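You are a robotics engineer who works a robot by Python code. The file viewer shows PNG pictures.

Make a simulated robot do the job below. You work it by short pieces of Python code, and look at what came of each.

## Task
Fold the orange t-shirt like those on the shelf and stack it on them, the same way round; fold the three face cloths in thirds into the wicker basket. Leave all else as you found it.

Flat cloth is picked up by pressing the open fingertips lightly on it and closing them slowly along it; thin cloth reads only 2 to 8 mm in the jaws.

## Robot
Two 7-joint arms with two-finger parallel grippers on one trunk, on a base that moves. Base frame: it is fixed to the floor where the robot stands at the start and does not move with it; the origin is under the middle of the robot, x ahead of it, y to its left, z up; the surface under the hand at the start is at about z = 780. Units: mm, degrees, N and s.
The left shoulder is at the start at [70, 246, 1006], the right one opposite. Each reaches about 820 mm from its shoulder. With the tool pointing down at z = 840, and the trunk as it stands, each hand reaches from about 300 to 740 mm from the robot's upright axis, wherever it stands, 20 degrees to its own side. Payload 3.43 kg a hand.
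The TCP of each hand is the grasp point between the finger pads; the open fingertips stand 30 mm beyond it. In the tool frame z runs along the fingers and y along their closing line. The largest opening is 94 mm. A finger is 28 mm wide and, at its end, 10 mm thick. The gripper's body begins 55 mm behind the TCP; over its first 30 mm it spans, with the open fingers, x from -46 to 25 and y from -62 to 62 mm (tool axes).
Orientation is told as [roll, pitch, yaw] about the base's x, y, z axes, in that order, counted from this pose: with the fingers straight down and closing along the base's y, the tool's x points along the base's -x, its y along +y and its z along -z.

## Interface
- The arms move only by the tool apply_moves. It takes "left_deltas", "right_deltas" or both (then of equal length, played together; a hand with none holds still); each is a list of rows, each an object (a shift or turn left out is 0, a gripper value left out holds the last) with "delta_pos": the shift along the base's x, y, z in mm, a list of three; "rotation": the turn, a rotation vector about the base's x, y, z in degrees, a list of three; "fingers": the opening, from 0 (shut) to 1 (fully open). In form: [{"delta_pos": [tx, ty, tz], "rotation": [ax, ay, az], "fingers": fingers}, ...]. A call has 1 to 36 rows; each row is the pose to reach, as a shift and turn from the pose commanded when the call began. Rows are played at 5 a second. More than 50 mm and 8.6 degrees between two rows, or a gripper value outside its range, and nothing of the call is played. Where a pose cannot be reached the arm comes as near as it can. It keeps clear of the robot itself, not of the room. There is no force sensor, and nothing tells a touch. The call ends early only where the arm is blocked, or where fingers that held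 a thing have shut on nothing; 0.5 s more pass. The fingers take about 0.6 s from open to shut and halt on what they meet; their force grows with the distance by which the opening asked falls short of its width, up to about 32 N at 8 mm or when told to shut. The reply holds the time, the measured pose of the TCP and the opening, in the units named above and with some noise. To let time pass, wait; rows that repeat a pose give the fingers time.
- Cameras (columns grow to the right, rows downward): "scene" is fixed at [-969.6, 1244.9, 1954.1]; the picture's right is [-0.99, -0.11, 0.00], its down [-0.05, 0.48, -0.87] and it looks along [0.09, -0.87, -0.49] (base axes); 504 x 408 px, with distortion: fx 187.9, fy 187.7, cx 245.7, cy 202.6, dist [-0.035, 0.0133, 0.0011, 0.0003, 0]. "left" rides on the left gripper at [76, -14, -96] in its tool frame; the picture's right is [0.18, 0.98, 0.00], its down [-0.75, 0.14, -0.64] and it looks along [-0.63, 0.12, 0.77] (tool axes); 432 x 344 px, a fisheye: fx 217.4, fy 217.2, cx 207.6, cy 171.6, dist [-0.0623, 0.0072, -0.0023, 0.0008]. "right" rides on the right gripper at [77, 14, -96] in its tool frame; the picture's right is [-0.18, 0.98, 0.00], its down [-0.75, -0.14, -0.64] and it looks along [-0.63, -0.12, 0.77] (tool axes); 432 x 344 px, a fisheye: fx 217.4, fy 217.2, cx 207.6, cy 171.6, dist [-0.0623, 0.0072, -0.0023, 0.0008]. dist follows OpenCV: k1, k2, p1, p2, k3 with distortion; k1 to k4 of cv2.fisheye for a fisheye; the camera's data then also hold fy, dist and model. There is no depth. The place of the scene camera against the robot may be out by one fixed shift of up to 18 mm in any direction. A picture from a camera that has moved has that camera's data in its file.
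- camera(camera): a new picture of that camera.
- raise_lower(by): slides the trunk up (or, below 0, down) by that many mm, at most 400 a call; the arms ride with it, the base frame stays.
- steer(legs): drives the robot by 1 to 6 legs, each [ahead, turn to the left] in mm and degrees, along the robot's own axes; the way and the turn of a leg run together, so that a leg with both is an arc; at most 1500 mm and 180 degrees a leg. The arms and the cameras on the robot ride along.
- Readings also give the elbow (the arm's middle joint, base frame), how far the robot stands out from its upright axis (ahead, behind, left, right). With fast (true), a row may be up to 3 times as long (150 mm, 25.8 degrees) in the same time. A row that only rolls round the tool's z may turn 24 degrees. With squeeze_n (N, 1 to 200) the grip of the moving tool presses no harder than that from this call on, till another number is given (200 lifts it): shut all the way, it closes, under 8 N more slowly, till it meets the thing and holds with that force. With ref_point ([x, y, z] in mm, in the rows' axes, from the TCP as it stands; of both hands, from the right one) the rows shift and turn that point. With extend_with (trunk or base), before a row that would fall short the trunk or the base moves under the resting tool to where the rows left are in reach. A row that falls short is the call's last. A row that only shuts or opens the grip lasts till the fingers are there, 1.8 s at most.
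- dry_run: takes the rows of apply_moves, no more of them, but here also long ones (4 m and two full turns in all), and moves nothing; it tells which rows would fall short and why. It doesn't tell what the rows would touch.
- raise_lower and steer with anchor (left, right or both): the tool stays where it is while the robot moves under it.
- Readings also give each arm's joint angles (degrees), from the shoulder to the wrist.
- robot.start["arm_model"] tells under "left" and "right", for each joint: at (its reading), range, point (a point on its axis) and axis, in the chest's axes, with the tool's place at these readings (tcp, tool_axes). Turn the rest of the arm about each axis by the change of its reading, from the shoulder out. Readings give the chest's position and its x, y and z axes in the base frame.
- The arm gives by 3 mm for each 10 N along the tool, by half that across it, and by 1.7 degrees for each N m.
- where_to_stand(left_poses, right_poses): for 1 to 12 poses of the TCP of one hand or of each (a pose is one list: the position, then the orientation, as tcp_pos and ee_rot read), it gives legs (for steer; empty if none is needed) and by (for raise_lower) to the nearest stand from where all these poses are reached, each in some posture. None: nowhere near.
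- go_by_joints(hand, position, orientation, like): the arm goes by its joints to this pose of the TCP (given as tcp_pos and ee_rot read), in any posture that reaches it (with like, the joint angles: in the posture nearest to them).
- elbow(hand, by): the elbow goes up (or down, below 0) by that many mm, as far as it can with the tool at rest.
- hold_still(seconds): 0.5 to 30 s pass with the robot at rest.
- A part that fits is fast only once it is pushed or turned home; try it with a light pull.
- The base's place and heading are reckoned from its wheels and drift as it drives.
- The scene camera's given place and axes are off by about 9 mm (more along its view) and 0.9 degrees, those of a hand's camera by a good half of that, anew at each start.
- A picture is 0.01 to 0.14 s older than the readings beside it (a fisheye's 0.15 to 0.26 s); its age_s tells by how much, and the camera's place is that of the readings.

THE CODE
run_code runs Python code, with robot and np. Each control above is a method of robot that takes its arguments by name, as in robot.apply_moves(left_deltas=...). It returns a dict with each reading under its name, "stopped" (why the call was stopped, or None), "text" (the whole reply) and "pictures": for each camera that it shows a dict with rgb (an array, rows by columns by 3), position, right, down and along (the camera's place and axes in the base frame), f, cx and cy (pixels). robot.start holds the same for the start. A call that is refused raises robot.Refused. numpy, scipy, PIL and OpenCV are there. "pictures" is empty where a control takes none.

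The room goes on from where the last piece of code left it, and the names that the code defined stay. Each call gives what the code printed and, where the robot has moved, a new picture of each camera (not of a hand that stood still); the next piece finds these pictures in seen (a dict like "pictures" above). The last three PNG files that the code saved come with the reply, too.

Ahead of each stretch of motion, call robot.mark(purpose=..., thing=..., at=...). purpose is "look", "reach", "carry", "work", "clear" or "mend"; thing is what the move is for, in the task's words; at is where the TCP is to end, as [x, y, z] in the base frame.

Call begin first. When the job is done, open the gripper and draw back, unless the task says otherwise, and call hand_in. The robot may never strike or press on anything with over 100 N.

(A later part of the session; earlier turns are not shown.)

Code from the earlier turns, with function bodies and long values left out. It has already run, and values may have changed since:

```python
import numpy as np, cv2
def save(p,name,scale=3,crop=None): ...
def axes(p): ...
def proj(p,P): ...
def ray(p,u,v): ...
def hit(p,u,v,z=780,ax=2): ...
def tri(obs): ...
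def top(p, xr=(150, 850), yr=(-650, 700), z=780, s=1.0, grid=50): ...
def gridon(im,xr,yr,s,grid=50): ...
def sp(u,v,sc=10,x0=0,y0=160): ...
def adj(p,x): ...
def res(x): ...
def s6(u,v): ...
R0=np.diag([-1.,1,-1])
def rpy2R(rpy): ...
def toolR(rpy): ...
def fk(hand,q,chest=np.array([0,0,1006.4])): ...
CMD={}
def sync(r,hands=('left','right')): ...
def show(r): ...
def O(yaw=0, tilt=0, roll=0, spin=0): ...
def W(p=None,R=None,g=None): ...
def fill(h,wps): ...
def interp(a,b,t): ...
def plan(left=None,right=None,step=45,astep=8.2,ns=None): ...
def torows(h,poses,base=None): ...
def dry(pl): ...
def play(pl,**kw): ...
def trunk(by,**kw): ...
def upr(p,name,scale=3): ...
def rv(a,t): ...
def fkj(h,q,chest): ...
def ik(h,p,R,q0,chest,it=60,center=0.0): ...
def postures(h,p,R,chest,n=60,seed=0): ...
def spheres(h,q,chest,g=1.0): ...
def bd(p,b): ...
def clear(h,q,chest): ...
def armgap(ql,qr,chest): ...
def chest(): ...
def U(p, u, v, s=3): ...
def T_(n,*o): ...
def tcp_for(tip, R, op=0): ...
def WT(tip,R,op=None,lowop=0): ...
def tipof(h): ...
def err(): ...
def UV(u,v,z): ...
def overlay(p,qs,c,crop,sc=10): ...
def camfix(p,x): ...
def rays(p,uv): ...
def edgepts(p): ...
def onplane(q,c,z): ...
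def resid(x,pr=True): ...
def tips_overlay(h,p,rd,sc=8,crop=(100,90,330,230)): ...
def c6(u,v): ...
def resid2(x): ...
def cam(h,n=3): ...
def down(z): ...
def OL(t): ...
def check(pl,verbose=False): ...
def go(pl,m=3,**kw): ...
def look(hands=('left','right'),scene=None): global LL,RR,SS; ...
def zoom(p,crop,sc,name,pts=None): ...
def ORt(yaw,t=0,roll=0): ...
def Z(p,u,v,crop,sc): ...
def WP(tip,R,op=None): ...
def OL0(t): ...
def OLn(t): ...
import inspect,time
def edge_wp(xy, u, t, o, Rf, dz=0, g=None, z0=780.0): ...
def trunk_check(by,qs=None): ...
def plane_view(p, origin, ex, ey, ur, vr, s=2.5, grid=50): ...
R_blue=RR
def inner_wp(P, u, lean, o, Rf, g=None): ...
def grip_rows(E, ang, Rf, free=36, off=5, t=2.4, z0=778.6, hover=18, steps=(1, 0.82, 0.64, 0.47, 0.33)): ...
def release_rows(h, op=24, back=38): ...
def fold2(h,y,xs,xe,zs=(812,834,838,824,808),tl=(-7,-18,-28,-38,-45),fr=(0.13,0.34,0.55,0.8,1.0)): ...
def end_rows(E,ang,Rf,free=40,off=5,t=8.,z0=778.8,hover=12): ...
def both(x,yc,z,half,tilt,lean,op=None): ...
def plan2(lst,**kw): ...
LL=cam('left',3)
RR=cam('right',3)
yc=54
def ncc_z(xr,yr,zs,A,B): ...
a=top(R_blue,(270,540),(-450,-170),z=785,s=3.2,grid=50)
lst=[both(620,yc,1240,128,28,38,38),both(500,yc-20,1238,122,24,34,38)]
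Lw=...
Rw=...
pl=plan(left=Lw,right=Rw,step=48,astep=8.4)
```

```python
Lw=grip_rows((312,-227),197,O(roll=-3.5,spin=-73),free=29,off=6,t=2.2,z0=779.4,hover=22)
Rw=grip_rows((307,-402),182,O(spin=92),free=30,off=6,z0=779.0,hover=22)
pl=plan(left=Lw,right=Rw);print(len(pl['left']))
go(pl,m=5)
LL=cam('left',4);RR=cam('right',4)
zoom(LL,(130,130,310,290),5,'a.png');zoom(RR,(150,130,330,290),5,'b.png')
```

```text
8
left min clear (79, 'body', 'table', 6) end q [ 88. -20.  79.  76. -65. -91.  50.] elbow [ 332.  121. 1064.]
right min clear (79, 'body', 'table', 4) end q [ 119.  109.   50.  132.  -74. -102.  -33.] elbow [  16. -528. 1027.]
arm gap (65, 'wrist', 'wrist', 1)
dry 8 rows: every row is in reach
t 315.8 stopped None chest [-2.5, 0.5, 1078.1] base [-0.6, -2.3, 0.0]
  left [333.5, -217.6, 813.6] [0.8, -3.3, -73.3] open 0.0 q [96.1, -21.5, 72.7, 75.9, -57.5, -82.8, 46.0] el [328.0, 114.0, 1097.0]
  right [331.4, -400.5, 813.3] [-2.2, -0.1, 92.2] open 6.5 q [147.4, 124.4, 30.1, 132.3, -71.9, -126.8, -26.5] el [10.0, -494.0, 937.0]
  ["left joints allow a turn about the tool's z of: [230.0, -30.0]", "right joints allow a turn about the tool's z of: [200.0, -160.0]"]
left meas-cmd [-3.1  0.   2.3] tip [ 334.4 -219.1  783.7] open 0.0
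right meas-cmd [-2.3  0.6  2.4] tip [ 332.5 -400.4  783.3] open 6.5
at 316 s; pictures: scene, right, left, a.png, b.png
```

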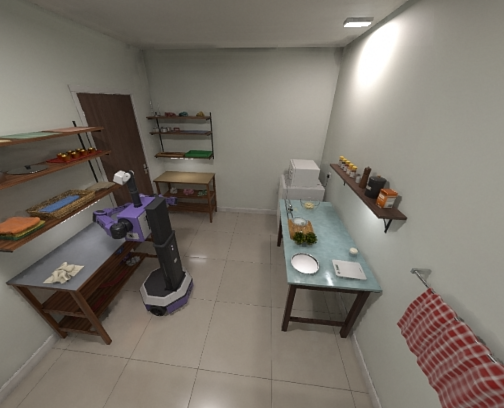

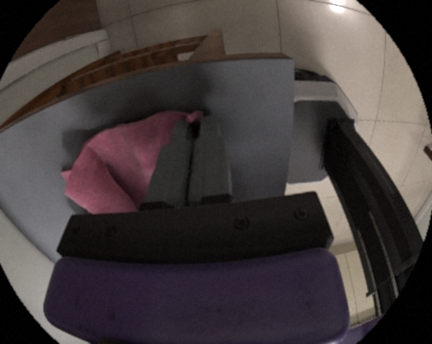

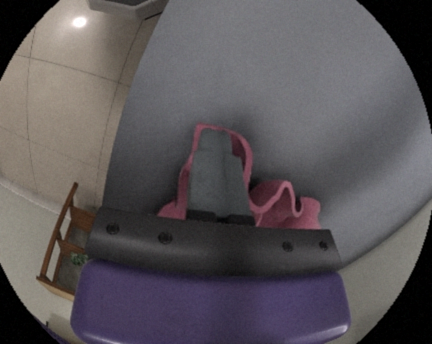

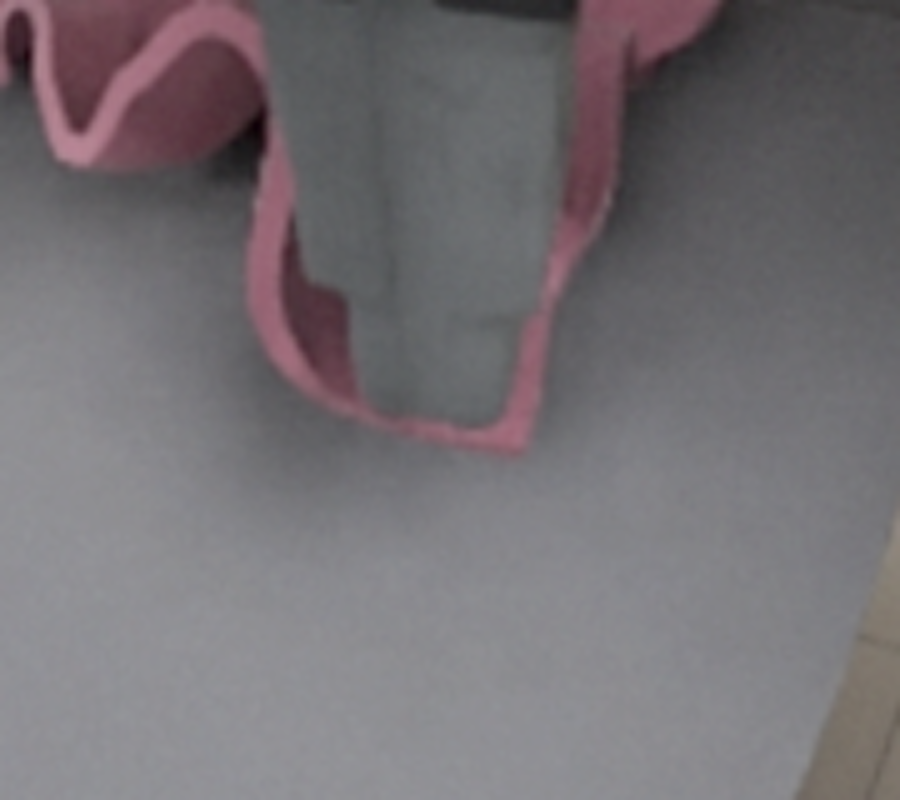

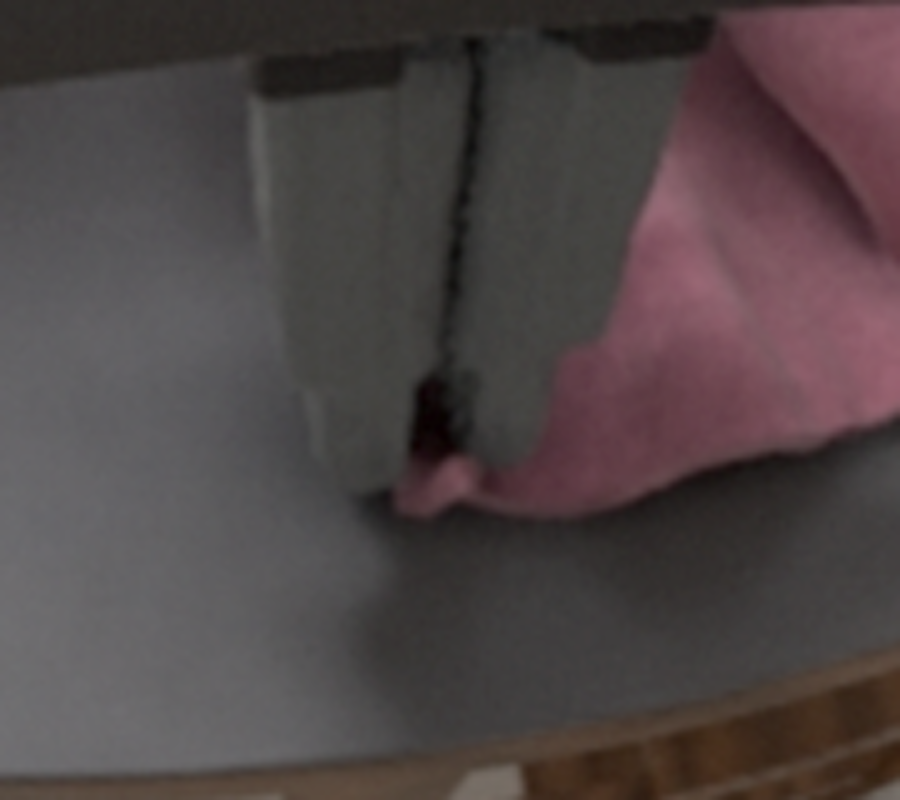

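```python
c=CMD['left'];tip=tipof('left') if False else c['p']+30*(c['R'].as_matrix()@R0)[:,2]
print(tip)
Lw=[WP((328,-197,781.6),O(roll=-2,spin=-78),0),WP((320,-172,781.6),O(roll=0,spin=-84),0),WP((322,-171,795),O(spin=-86),0),WP((326,-170,808),O(spin=-86),42)]
pl=plan(left=Lw);print(len(pl['left']))
robot.mark(purpose='mend',thing='pink face cloth',at=[335,-172,812])
go(pl,m=5)
LL=cam('left',4)
zoom(LL,(110,120,330,300),5,'a.png');save(top(LL,(270,450),(-300,-120),z=784,s=4.5,grid=20),'t.png',1)
```

```text
[ 337.8219857  -219.10542672  781.31428571]
4
left min clear (84, 'body', 'table', 0) end q [ 97. -12.  77.  87. -56. -91.  39.] elbow [ 343.  157. 1103.]
arm gap (88, 'wrist', 'wrist', 0)
dry 4 rows: every row is in reach
t 318.0 stopped None chest [-1.4, 0.4, 1077.2] base [-0.6, -2.3, 0.0]
  left [326.3, -169.6, 836.9] [0.0, 0.1, -86.0] open 42.1 q [99.4, -13.0, 75.3, 87.6, -53.9, -87.9, 37.6] el [343.0, 153.1, 1115.0]
  right [331.9, -400.5, 813.2] [-2.1, -0.2, 92.2] open 6.5 q [147.3, 124.2, 30.3, 132.4, -71.5, -126.9, -26.3] el [10.0, -494.0, 937.0]
  ["left joints allow a turn about the tool's z of: [230.0, -100.0]"]
left meas-cmd [ 0.3  0.4 -1.1] tip [ 326.3 -169.5  806.9] open 42.1
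right meas-cmd [-1.8  0.6  2.3] tip [ 333.  -400.4  783.2] open 6.5
at 318 s; pictures: scene, left, a.png, t.png
```

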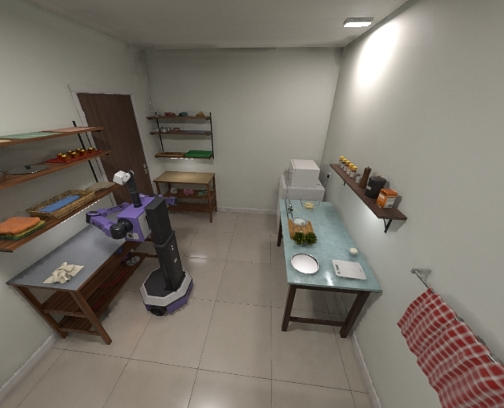

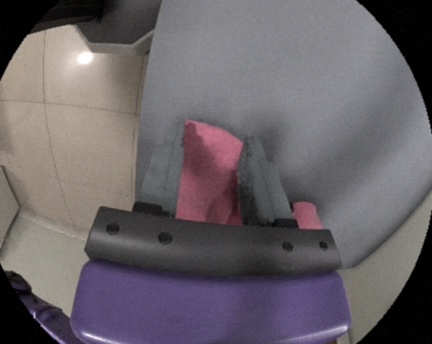

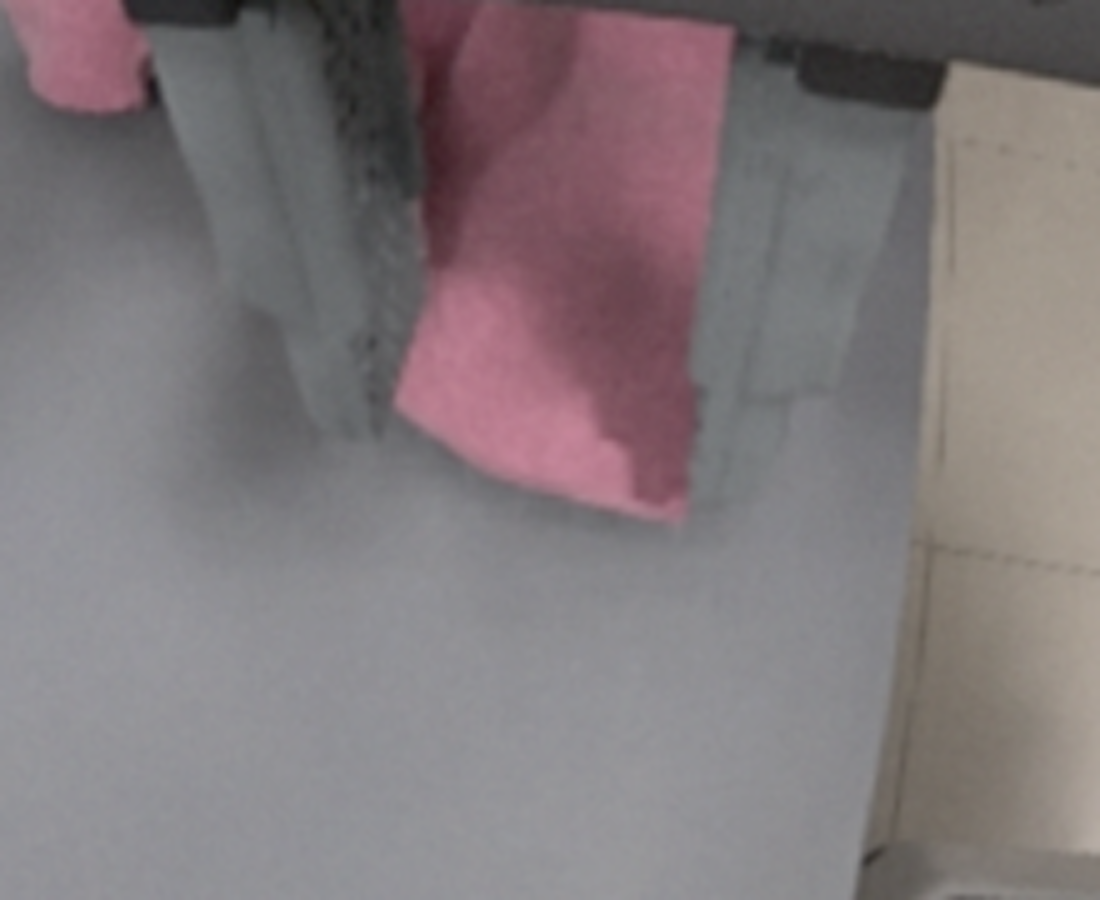

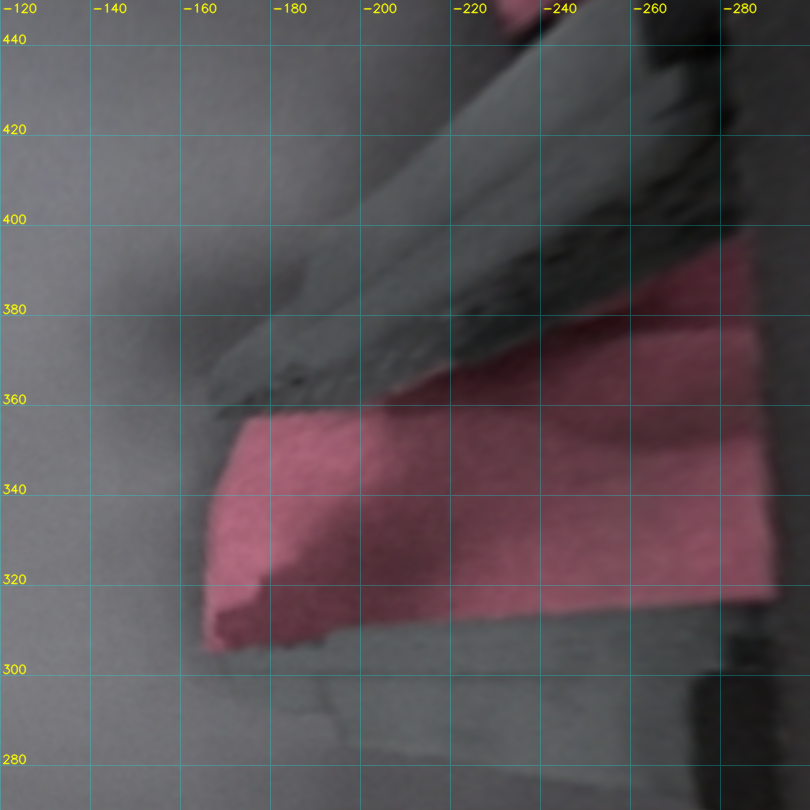

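```python
Lw=grip_rows((305,-182),182,O(spin=-88),free=35,off=7,t=2.6,z0=779.0,hover=12)
pl=plan(left=Lw);print(len(pl['left']))
go(pl,m=5)
LL=cam('left',4)
zoom(LL,(130,130,310,290),5,'a.png')
```

```text
7
left min clear (78, 'body', 'table', 5) end q [ 91. -15.  77.  83. -62. -92.  37.] elbow [ 341.  146. 1077.]
arm gap (96, 'wrist', 'wrist', 0)
dry 7 rows: every row is in reach
t 320.0 stopped None chest [-2.6, 0.8, 1077.9] base [-0.7, -2.3, 0.0]
  left [333.5, -181.0, 812.7] [2.0, 0.0, -88.4] open 4.6 q [96.2, -15.9, 73.2, 83.4, -58.4, -86.4, 34.5] el [340.0, 140.0, 1099.0]
  right [331.8, -400.4, 813.3] [-2.4, -0.1, 92.2] open 6.5 q [147.5, 124.5, 30.1, 132.3, -72.0, -126.7, -26.6] el [10.0, -493.0, 936.0]
  ["left joints allow a turn about the tool's z of: [220.0, -90.0]"]
left meas-cmd [-3.2 -0.1  1.8] tip [ 334.5 -181.   782.7] open 4.6
right meas-cmd [-1.9  0.7  2.4] tip [ 333.1 -400.3  783.3] open 6.5
at 320 s; pictures: scene, left, a.png
```

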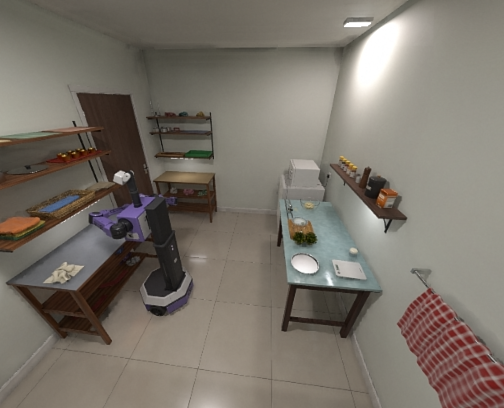

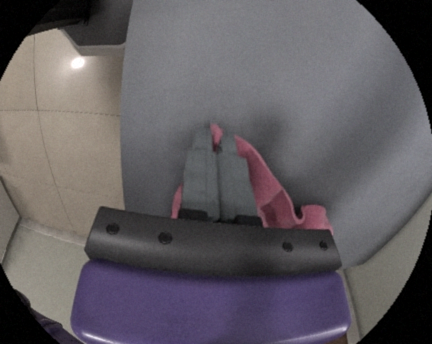

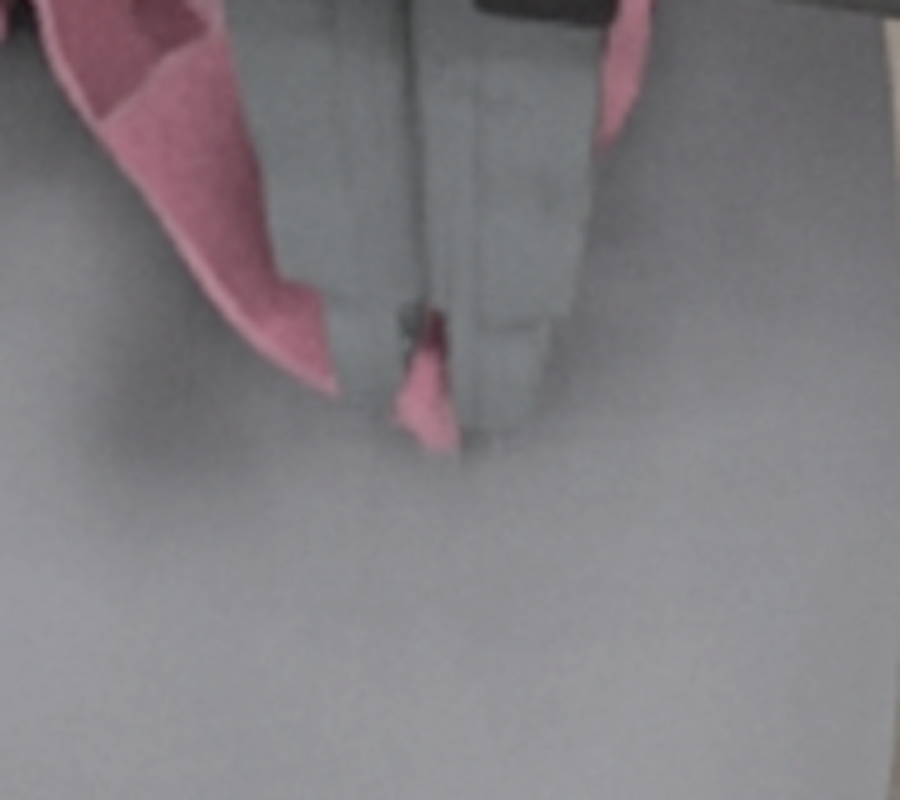

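```python
Lw=[WP((338,-165,870),O(spin=-89)),WP((338,-60,1010),O(spin=-90)),WP((328,136,1066),O(spin=-90))]
Rw=[WP((338,-388,870),O(spin=91)),WP((338,-290,1010),O(spin=90)),WP((328,-96,1068),O(spin=90))]
pl=plan(left=Lw,right=Rw,step=36,astep=8);print(len(pl['left']))
robot.mark(purpose='work',thing='pink face cloth',at=[328,136,1096])
go(pl,m=10)
time.sleep(2)
LL=cam('left',1);RR=cam('right',1);SS=cam('scene',4)
zoom(LL,(150,130,310,330),5,'a.png');zoom(RR,(150,130,310,330),5,'b.png');save(SS,'s.png',12,(75,195,145,265))
```

```text
14
left min clear (112, 'body', 'table', 0) end q [ 135.   49.   83.  123.   -9. -120.   26.] elbow [ 219.  448. 1225.]
right min clear (112, 'body', 'table', 0) end q [ 135.   42.   83.  120.  -10. -116.   26.] elbow [ 235. -416. 1244.]
arm gap (97, 'wrist', 'wrist', 0)
dry 14 rows: every row is in reach
t 324.2 stopped None chest [0.0, 0.3, 1077.8] base [-0.6, -2.3, 0.0]
  left [328.1, 137.1, 1094.5] [0.0, 0.1, -90.0] open 4.3 q [128.7, 50.0, 90.0, 123.8, -8.7, -124.7, 30.8] el [233.0, 449.0, 1208.0]
  right [327.5, -95.3, 1097.4] [0.2, -0.1, 90.1] open 2.7 q [148.6, 39.3, 70.5, 120.1, -8.3, -106.1, 15.3] el [204.0, -408.0, 1279.0]
  ["left joints allow a turn about the tool's z of: [240.0, -170.0]", "right joints allow a turn about the tool's z of: [170.0, -250.0]"]
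left meas-cmd [ 0.1  1.1 -1.5] tip [ 328.1  137.2 1064.5] open 4.3
right meas-cmd [-0.5  0.7 -0.6] tip [ 327.4  -95.2 1067.4] open 2.7
at 326 s; pictures: scene, right, left, a.png, b.png, s.png
```

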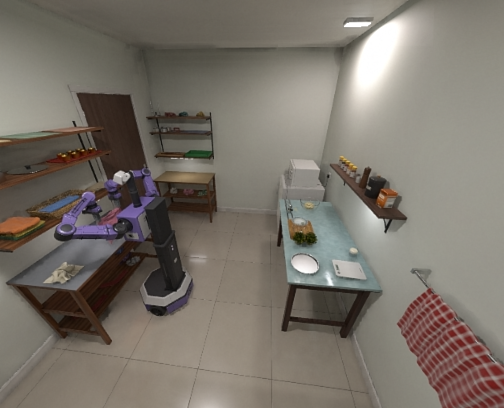

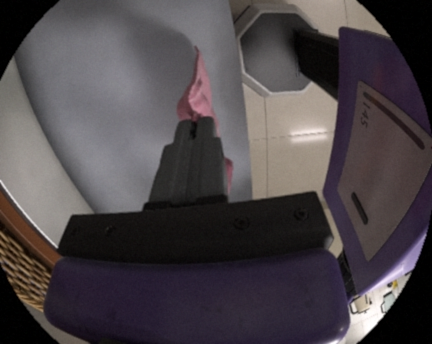

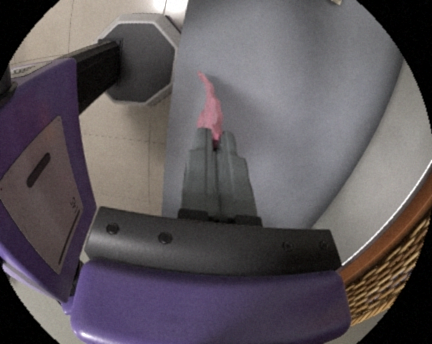

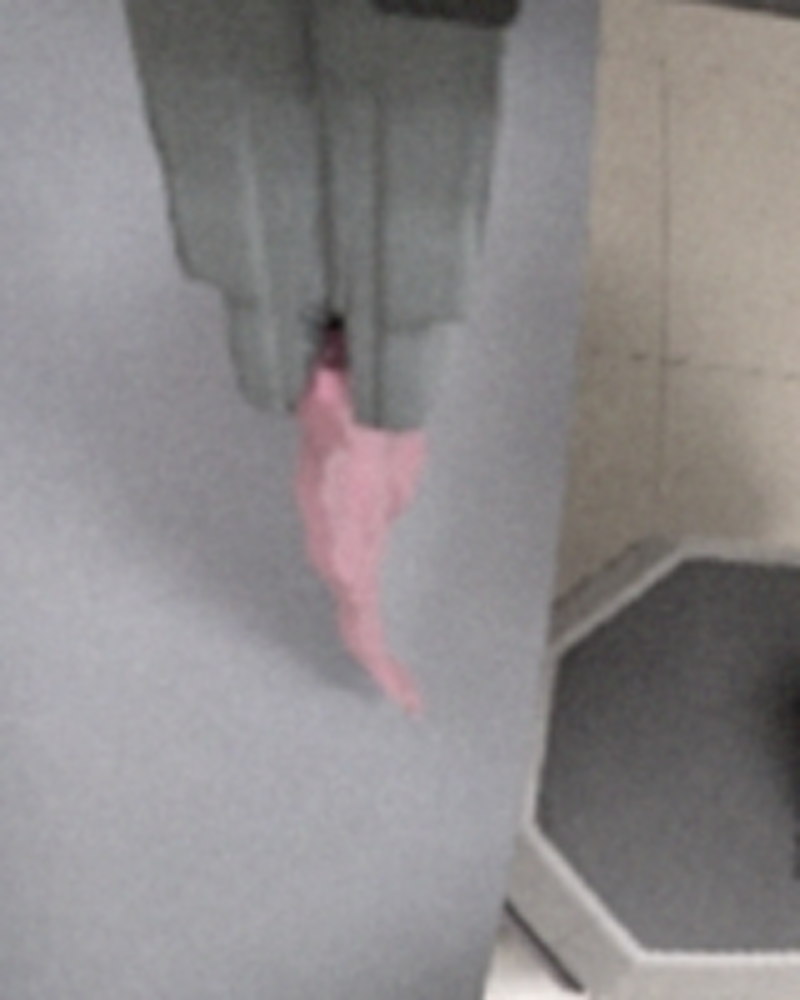

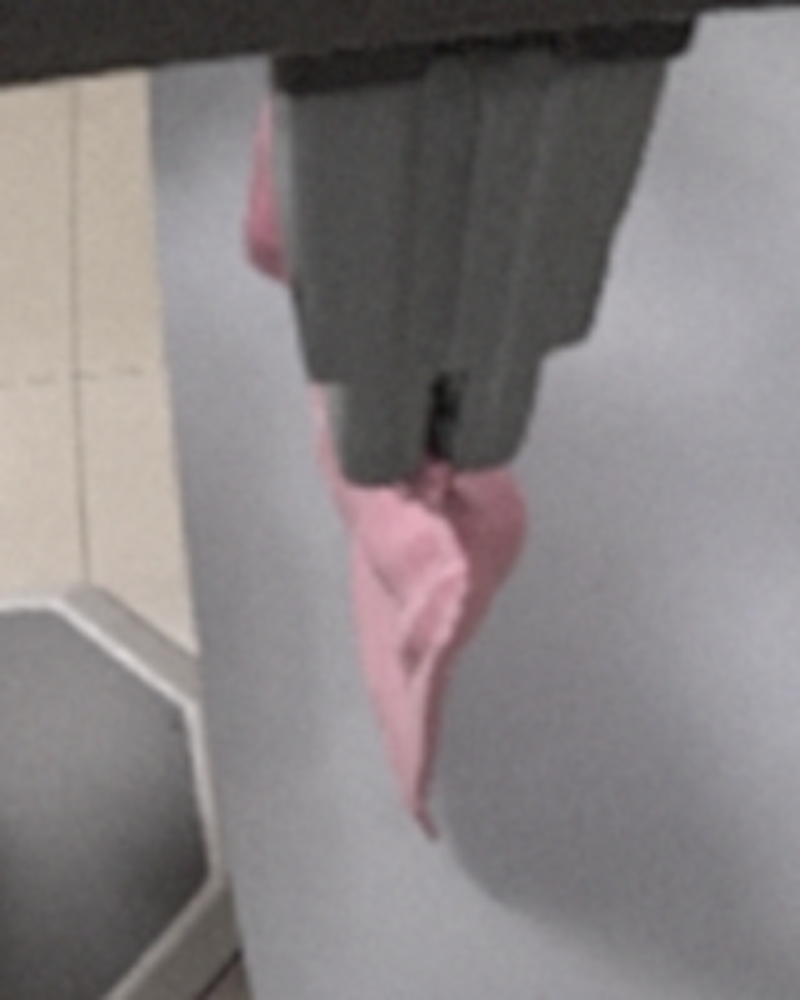

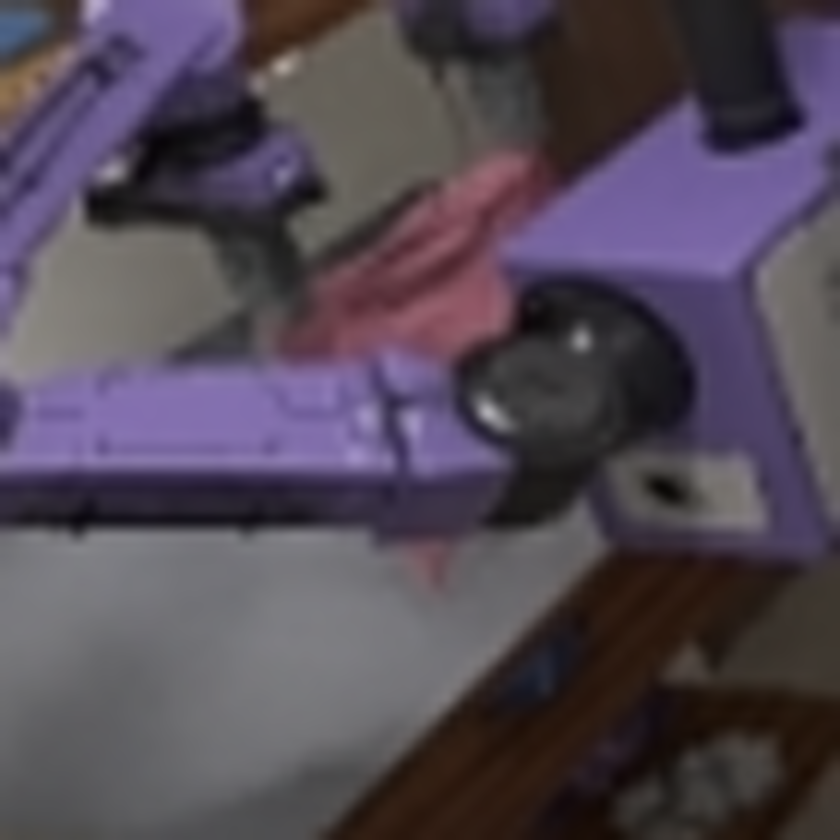

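```python
cr=(150,130,310,330)
for z in (800,820,840,860): print(z,hit(*Z(LL,415,715,cr,5),z).round(),hit(*Z(RR,435,838,cr,5),z).round())
for yy in (130,140,150,160): print(hit(SS,*sp(440,590,12,75,195),yy,1).round())
for z in (1060,1040,1020): print(z,hit(*Z(RR,465,575,cr,5),z).round(),hit(*Z(RR,410,670,cr,5),z).round())
RR=cam('right',3);zoom(RR,(200,195,280,285),11,'b.png')
```

```text
800 [311. 127. 800.] [ 342. -130.  800.]
820 [311. 132. 820.] [ 340. -132.  820.]
840 [311. 137. 840.] [ 338. -134.  840.]
860 [311. 141. 860.] [ 336. -135.  860.]
[318. 130. 817.]
[306. 140. 827.]
[295. 150. 838.]
[283. 160. 848.]
1060 [ 329. -120. 1060.] [ 320. -132. 1060.]
1040 [ 333. -113. 1040.] [ 322. -127. 1040.]
1020 [ 336. -106. 1020.] [ 324. -121. 1020.]
at 326 s; pictures: b.png
```

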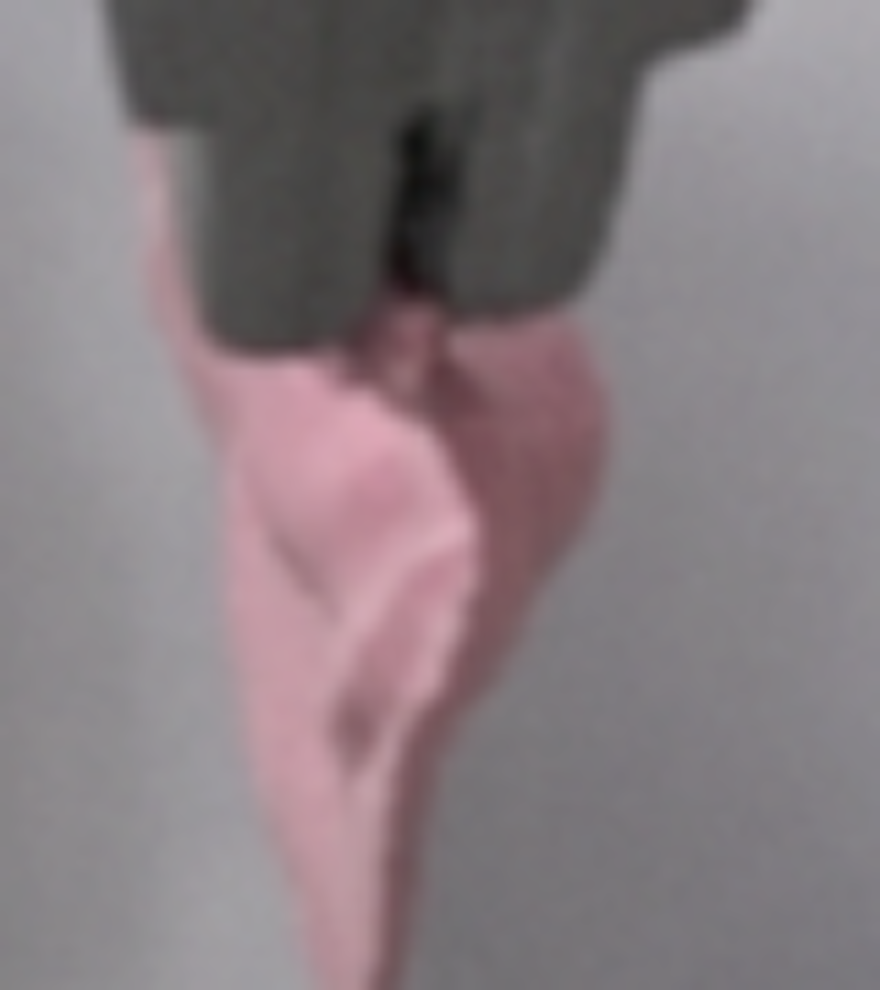

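```python
Lw=[WP((334,140,1030),O(spin=-90)),WP((488,143,866),O(tilt=10,spin=-90))]
Rw=[WP((334,-90,1040),O(spin=90)),WP((488,-86,880),O(tilt=10,spin=90))]
pl=plan(left=Lw,right=Rw,step=26,astep=8);print(len(pl['left']))
robot.mark(purpose='work',thing='pink face cloth',at=[483,143,895])
go(pl,m=8)
look(('left','right'))
save(np.hstack([top(LL,(250,620),(-170,220),z=783,s=2.2,grid=50),top(RR,(250,620),(-170,220),z=783,s=2.2,grid=50)]),'t.png',1)
```

```text
11
left min clear (26, 'wrist', 'shelf1', 10) end q [105.  46.  74. 113. -64. -93.   5.] elbow [ 287.  433. 1128.]
right min clear (23, 'wrist', 'shelf1', 10) end q [114.  33.  67. 109. -58. -86.   7.] elbow [ 309. -381. 1172.]
arm gap (105, 'wrist', 'wrist', 9)
dry 11 rows: every row is in reach
t 328.9 stopped None chest [-0.2, 0.1, 1078.1] base [-0.6, -2.3, 0.0]
  left [482.9, 144.1, 893.9] [9.7, 0.4, -90.3] open 4.3 q [94.0, 46.8, 86.1, 113.2, -65.3, -101.8, 8.2] el [289.0, 437.0, 1092.0]
  right [482.2, -85.6, 909.5] [-9.8, 0.1, 90.0] open 2.4 q [119.8, 30.6, 60.9, 108.8, -56.0, -79.9, 4.2] el [305.0, -371.0, 1196.0]
  ["left joints allow a turn about the tool's z of: [190.0, -170.0]", "right joints allow a turn about the tool's z of: [230.0, -190.0]"]
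left meas-cmd [ 0.1  1.1 -1.6] tip [488.  144.3 864.3] open 4.3
right meas-cmd [-0.6  0.4 -0. ] tip [487.3 -85.7 879.9] open 2.4
at 329 s; pictures: scene, right, left, h.png, t.png
```

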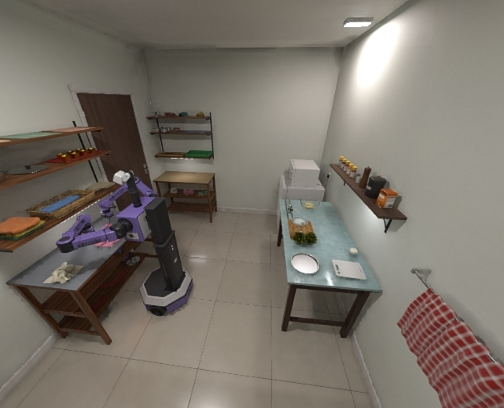

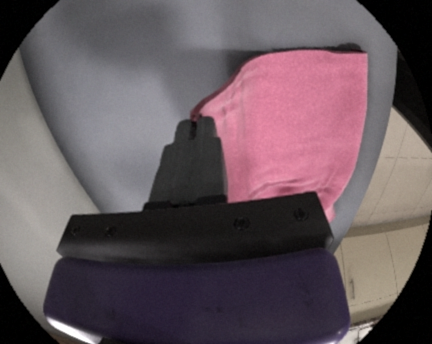

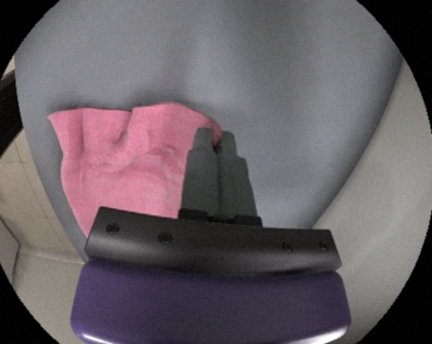

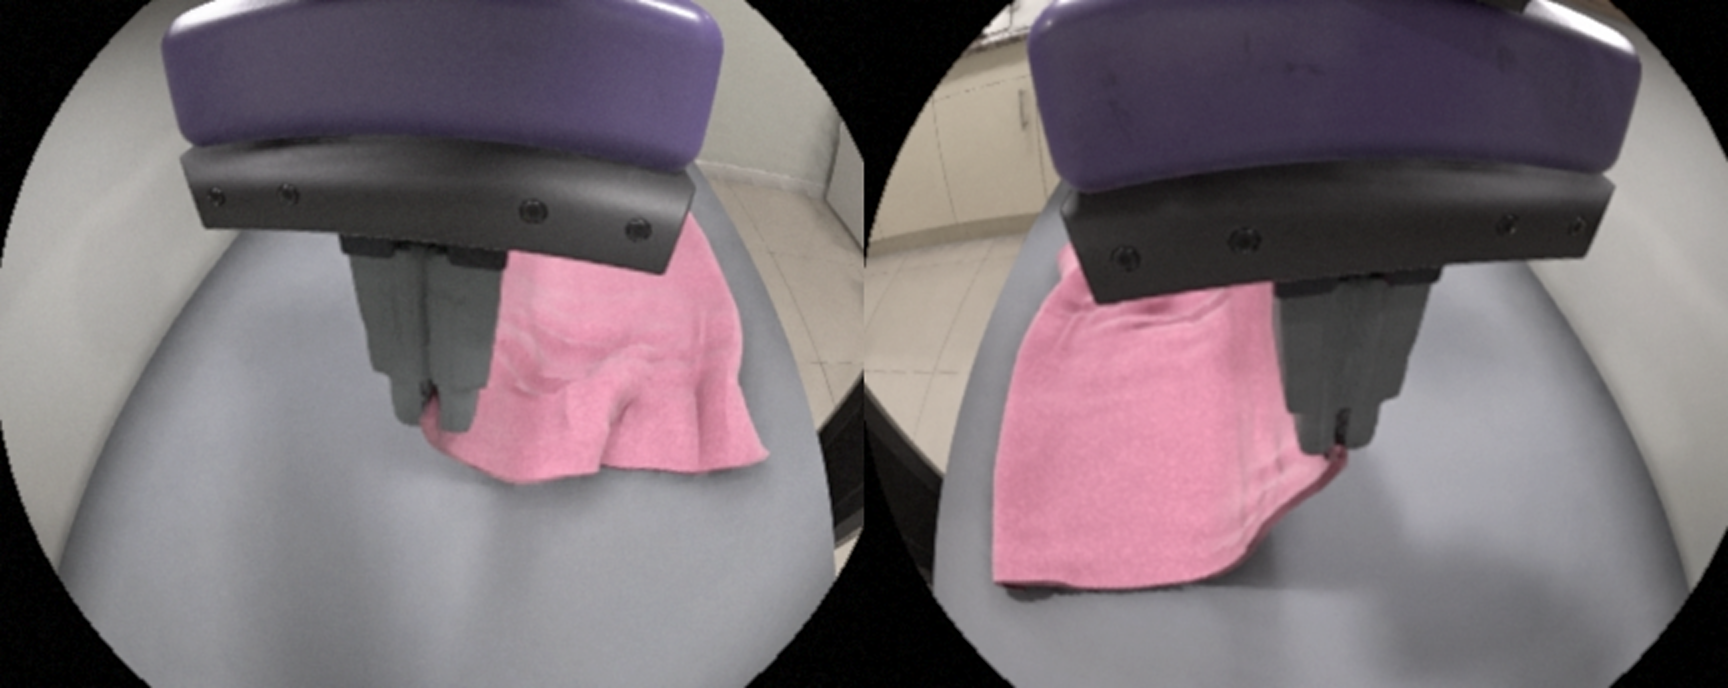

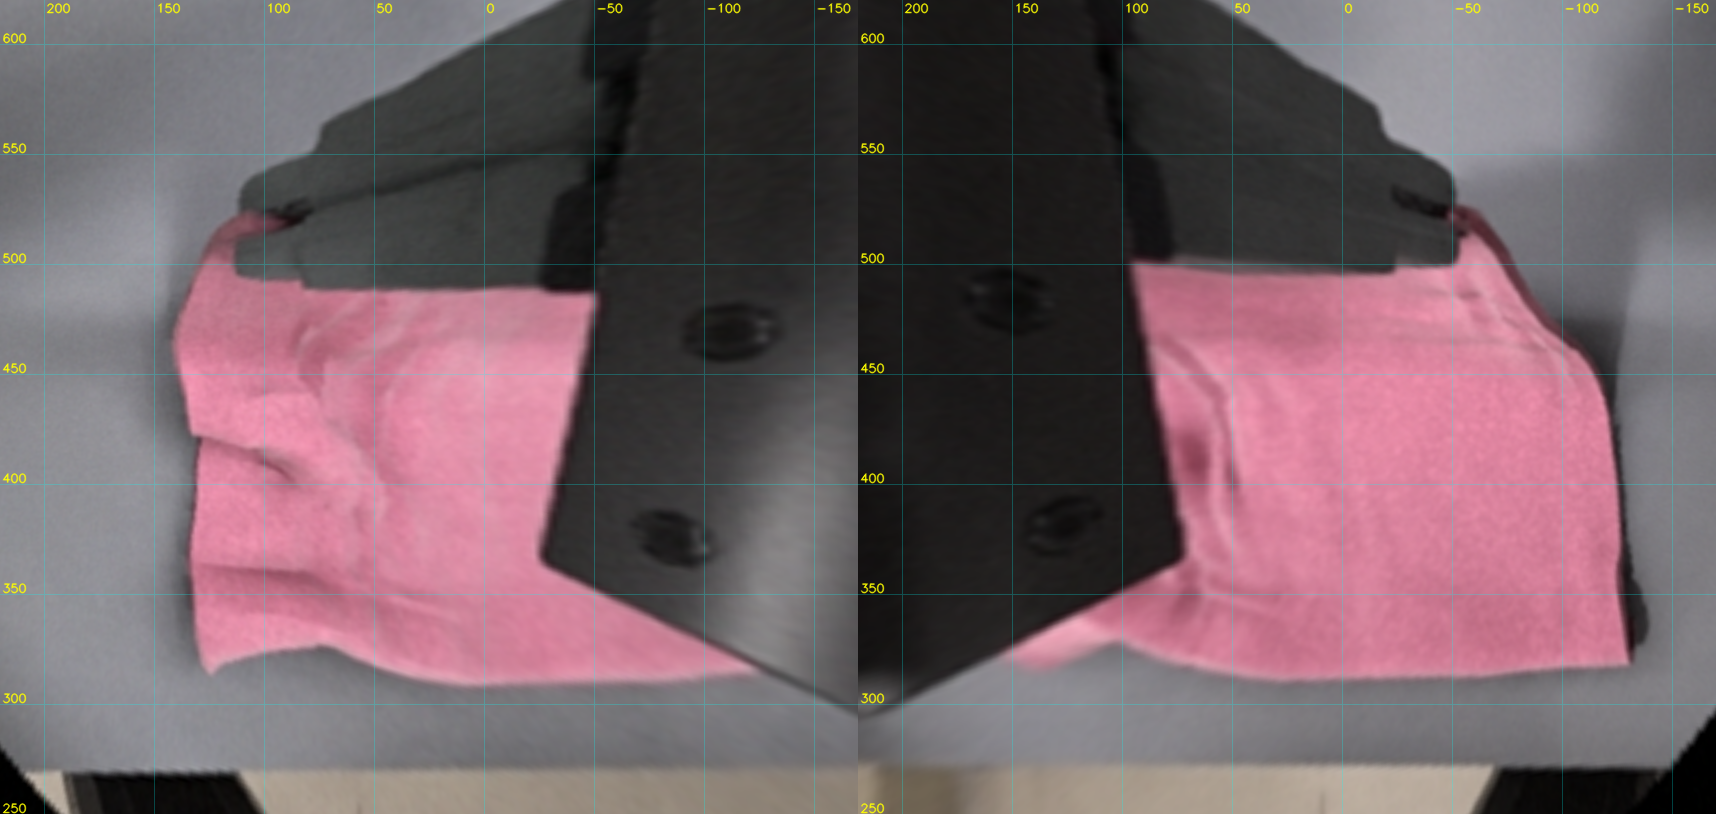

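```python
Lw=[WP((484,130,842),O(tilt=28,spin=-90)),WP((466,120,820),O(tilt=44,spin=-90)),WP((446,116,806),O(tilt=50,spin=-90))]
Rw=[WP((480,-101,852),O(tilt=28,spin=90)),WP((456,-112,824),O(tilt=44,spin=90)),WP((430,-116,804),O(tilt=50,spin=90))]
pl=plan(left=Lw,right=Rw,step=28,astep=8);print(len(pl['left']))
robot.mark(purpose='work',thing='pink face cloth',at=[423,116,825])
go(pl,m=8)
look(('left','right'))
a=plane_view(LL,(0,134,0),(1,0,0),(0,0,1),(290,550),(760,860),s=3.3,grid=20);b=plane_view(RR,(0,-123,0),(1,0,0),(0,0,1),(290,550),(760,860),s=3.3,grid=20)
save(np.vstack([a,b]),'t.png',1)
```

```text
7
left min clear (33, 'body', 'table', 6) end q [  87.   46.   64.  139. -131. -102.   49.] elbow [ 290.  435. 1053.]
right min clear (31, 'body', 'table', 6) end q [ 112.   30.   42.  141. -126.  -95.   69.] elbow [ 321. -372. 1154.]
arm gap (106, 'wrist', 'wrist', 0)
dry 7 rows: every row is in reach
t 331.1 stopped None chest [0.1, -0.1, 1077.7] base [-0.6, -2.3, 0.0]
  left [423.4, 117.2, 824.2] [49.9, 0.0, -89.8] open 4.3 q [78.2, 48.2, 71.7, 138.8, -133.0, -104.5, 44.5] el [278.0, 442.9, 1025.0]
  right [406.9, -115.5, 822.9] [-49.8, -0.1, 90.1] open 2.4 q [112.4, 29.0, 41.9, 141.2, -126.1, -94.1, 68.9] el [321.0, -369.0, 1158.0]
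  ["left joints allow a turn about the tool's z of: [270.0, -180.0]", "right joints allow a turn about the tool's z of: [180.0, -160.0]"]
left meas-cmd [ 0.4  1.2 -1.1] tip [446.3 117.3 804.9] open 4.3
right meas-cmd [-0.1  0.5 -0.4] tip [ 429.8 -115.4  803.5] open 2.4
at 331 s; pictures: scene, right, left, h.png, t.png
```

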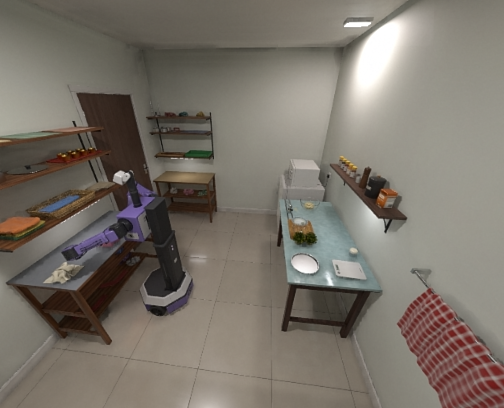

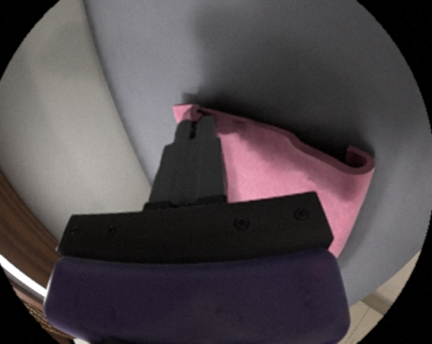

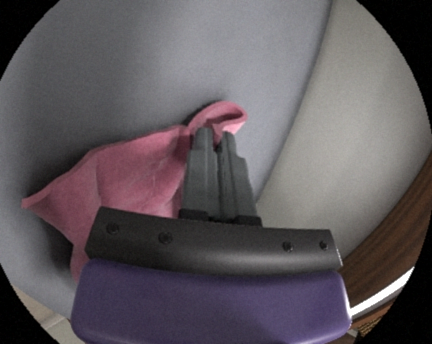

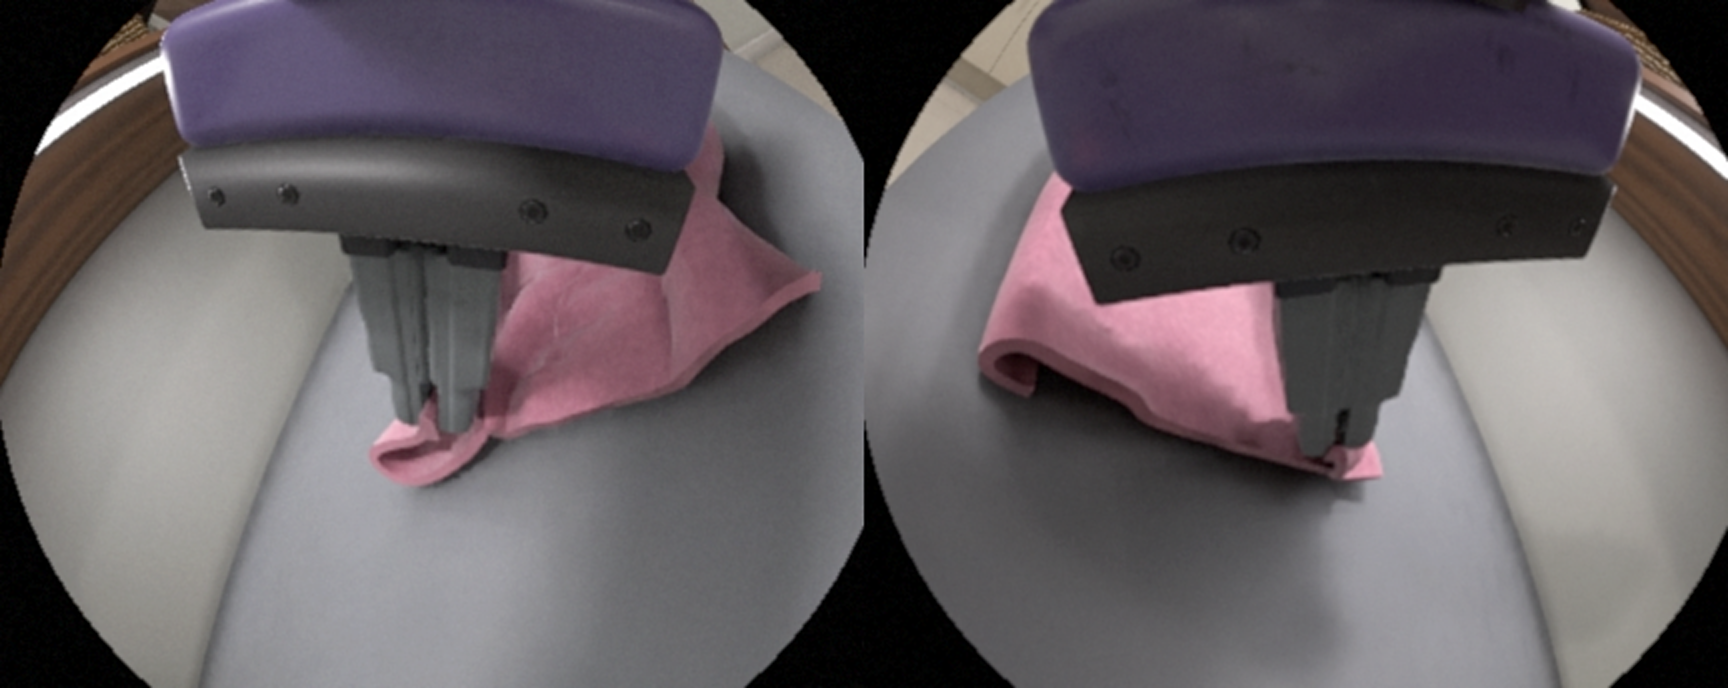

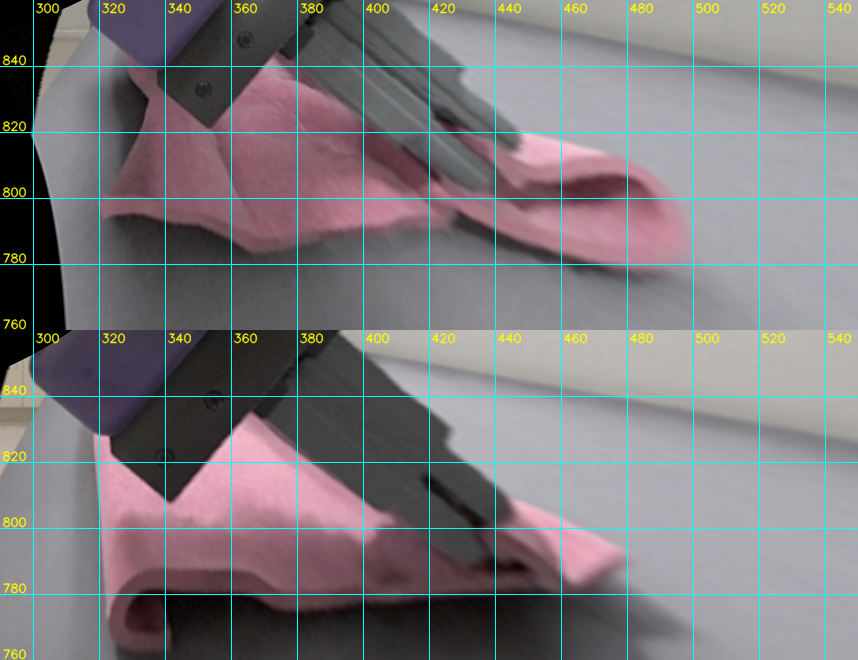

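```python
Lw=[WP((445,115,806),O(tilt=48,spin=-90)),WP((443,114,805),O(tilt=46,spin=-90))]
Rw=[WP((416,-118,807),O(tilt=42,spin=90)),WP((405,-119,801),O(tilt=36,spin=90))]
pl=plan(left=Lw,right=Rw,step=20,astep=8.2);go(pl,m=8)
Lw=release_rows('left',24)[:1]+[WP((420,114,815),O(tilt=36,spin=-90),24),WP((385,114,829),O(tilt=17,spin=-90),36),WP((334,114,828),O(tilt=-2,spin=-90),42)]
Rw=release_rows('right',18)[:1]+[WP((390,-119,815),O(tilt=27,spin=90),20),WP((368,-116,829),O(tilt=13,spin=90),36),WP((336,-112,828),O(tilt=-2,spin=90),46)]
pl=plan(left=Lw,right=Rw,step=40,astep=8.2);print(len(pl['left']))
robot.mark(purpose='reach',thing='pink face cloth',at=[336,114,812])
go(pl,m=8)
look(('left','right'))
save(np.hstack([top(LL,(270,550),(-170,190),z=786,s=2.4,grid=50),top(RR,(270,550),(-170,190),z=786,s=2.4,grid=50)]),'t.png',1)
```

```text
left min clear (37, 'body', 'table', 0) end q [  82.   47.   71.  139. -127. -103.   44.] elbow [ 283.  440. 1038.]
right min clear (49, 'body', 'table', 0) end q [ 118.   34.   45.  142. -113.  -81.   54.] elbow [ 304. -389. 1176.]
arm gap (110, 'wrist', 'wrist', 0)
dry 2 rows: every row is in reach
t 332.1 stopped None chest [0.1, 0.0, 1076.9] base [-0.6, -2.3, 0.0]
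  left [421.6, 115.2, 824.9] [45.8, 0.1, -89.8] open 4.3 q [79.4, 48.0, 73.4, 138.6, -126.7, -103.6, 42.5] el [280.0, 442.0, 1029.0]
  right [387.4, -118.4, 825.4] [-36.0, -0.3, 90.1] open 2.4 q [117.8, 33.9, 44.9, 142.4, -113.6, -80.7, 54.0] el [303.0, -390.0, 1176.0]
  ["left joints allow a turn about the tool's z of: [260.0, -190.0]", "right joints allow a turn about the tool's z of: [130.0, -230.0]"]
left meas-cmd [ 0.2  1.2 -0.9] tip [443.1 115.3 804. ] open 4.3
right meas-cmd [0.  0.6 0.1] tip [ 405.  -118.2  801.1] open 2.4
9
left min clear (44, 'body', 'table', 0) end q [ 99.  48.  76. 133. -59. -97.  24.] elbow [ 285.  440. 1103.]
right min clear (56, 'body', 'table', 0) end q [120.  40.  57. 133. -57. -78.  15.] elbow [ 284. -414. 1181.]
arm gap (102, 'wrist', 'wrist', 8)
dry 9 rows: every row is in reach
t 335.0 stopped None chest [0.1, 0.0, 1077.4] base [-0.6, -2.3, 0.0]
  left [335.4, 115.1, 857.1] [-2.1, 0.1, -89.9] open 40.2 q [89.6, 48.7, 84.4, 133.4, -59.4, -104.2, 27.6] el [283.0, 444.0, 1073.0]
  right [336.5, -111.6, 858.2] [2.2, -0.2, 89.8] open 45.6 q [122.6, 38.8, 54.2, 132.9, -56.3, -75.0, 13.8] el [282.0, -409.0, 1193.0]
  ["left joints allow a turn about the tool's z of: [230.0, -240.0]", "right joints allow a turn about the tool's z of: [240.0, -200.0]"]
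left meas-cmd [ 0.4  1.1 -0.9] tip [334.3 115.2 827.1] open 40.2
right meas-cmd [-0.5  0.4  0.2] tip [ 335.3 -111.5  828.2] open 45.6
at 335 s; pictures: scene, right, left, h.png, t.png
```

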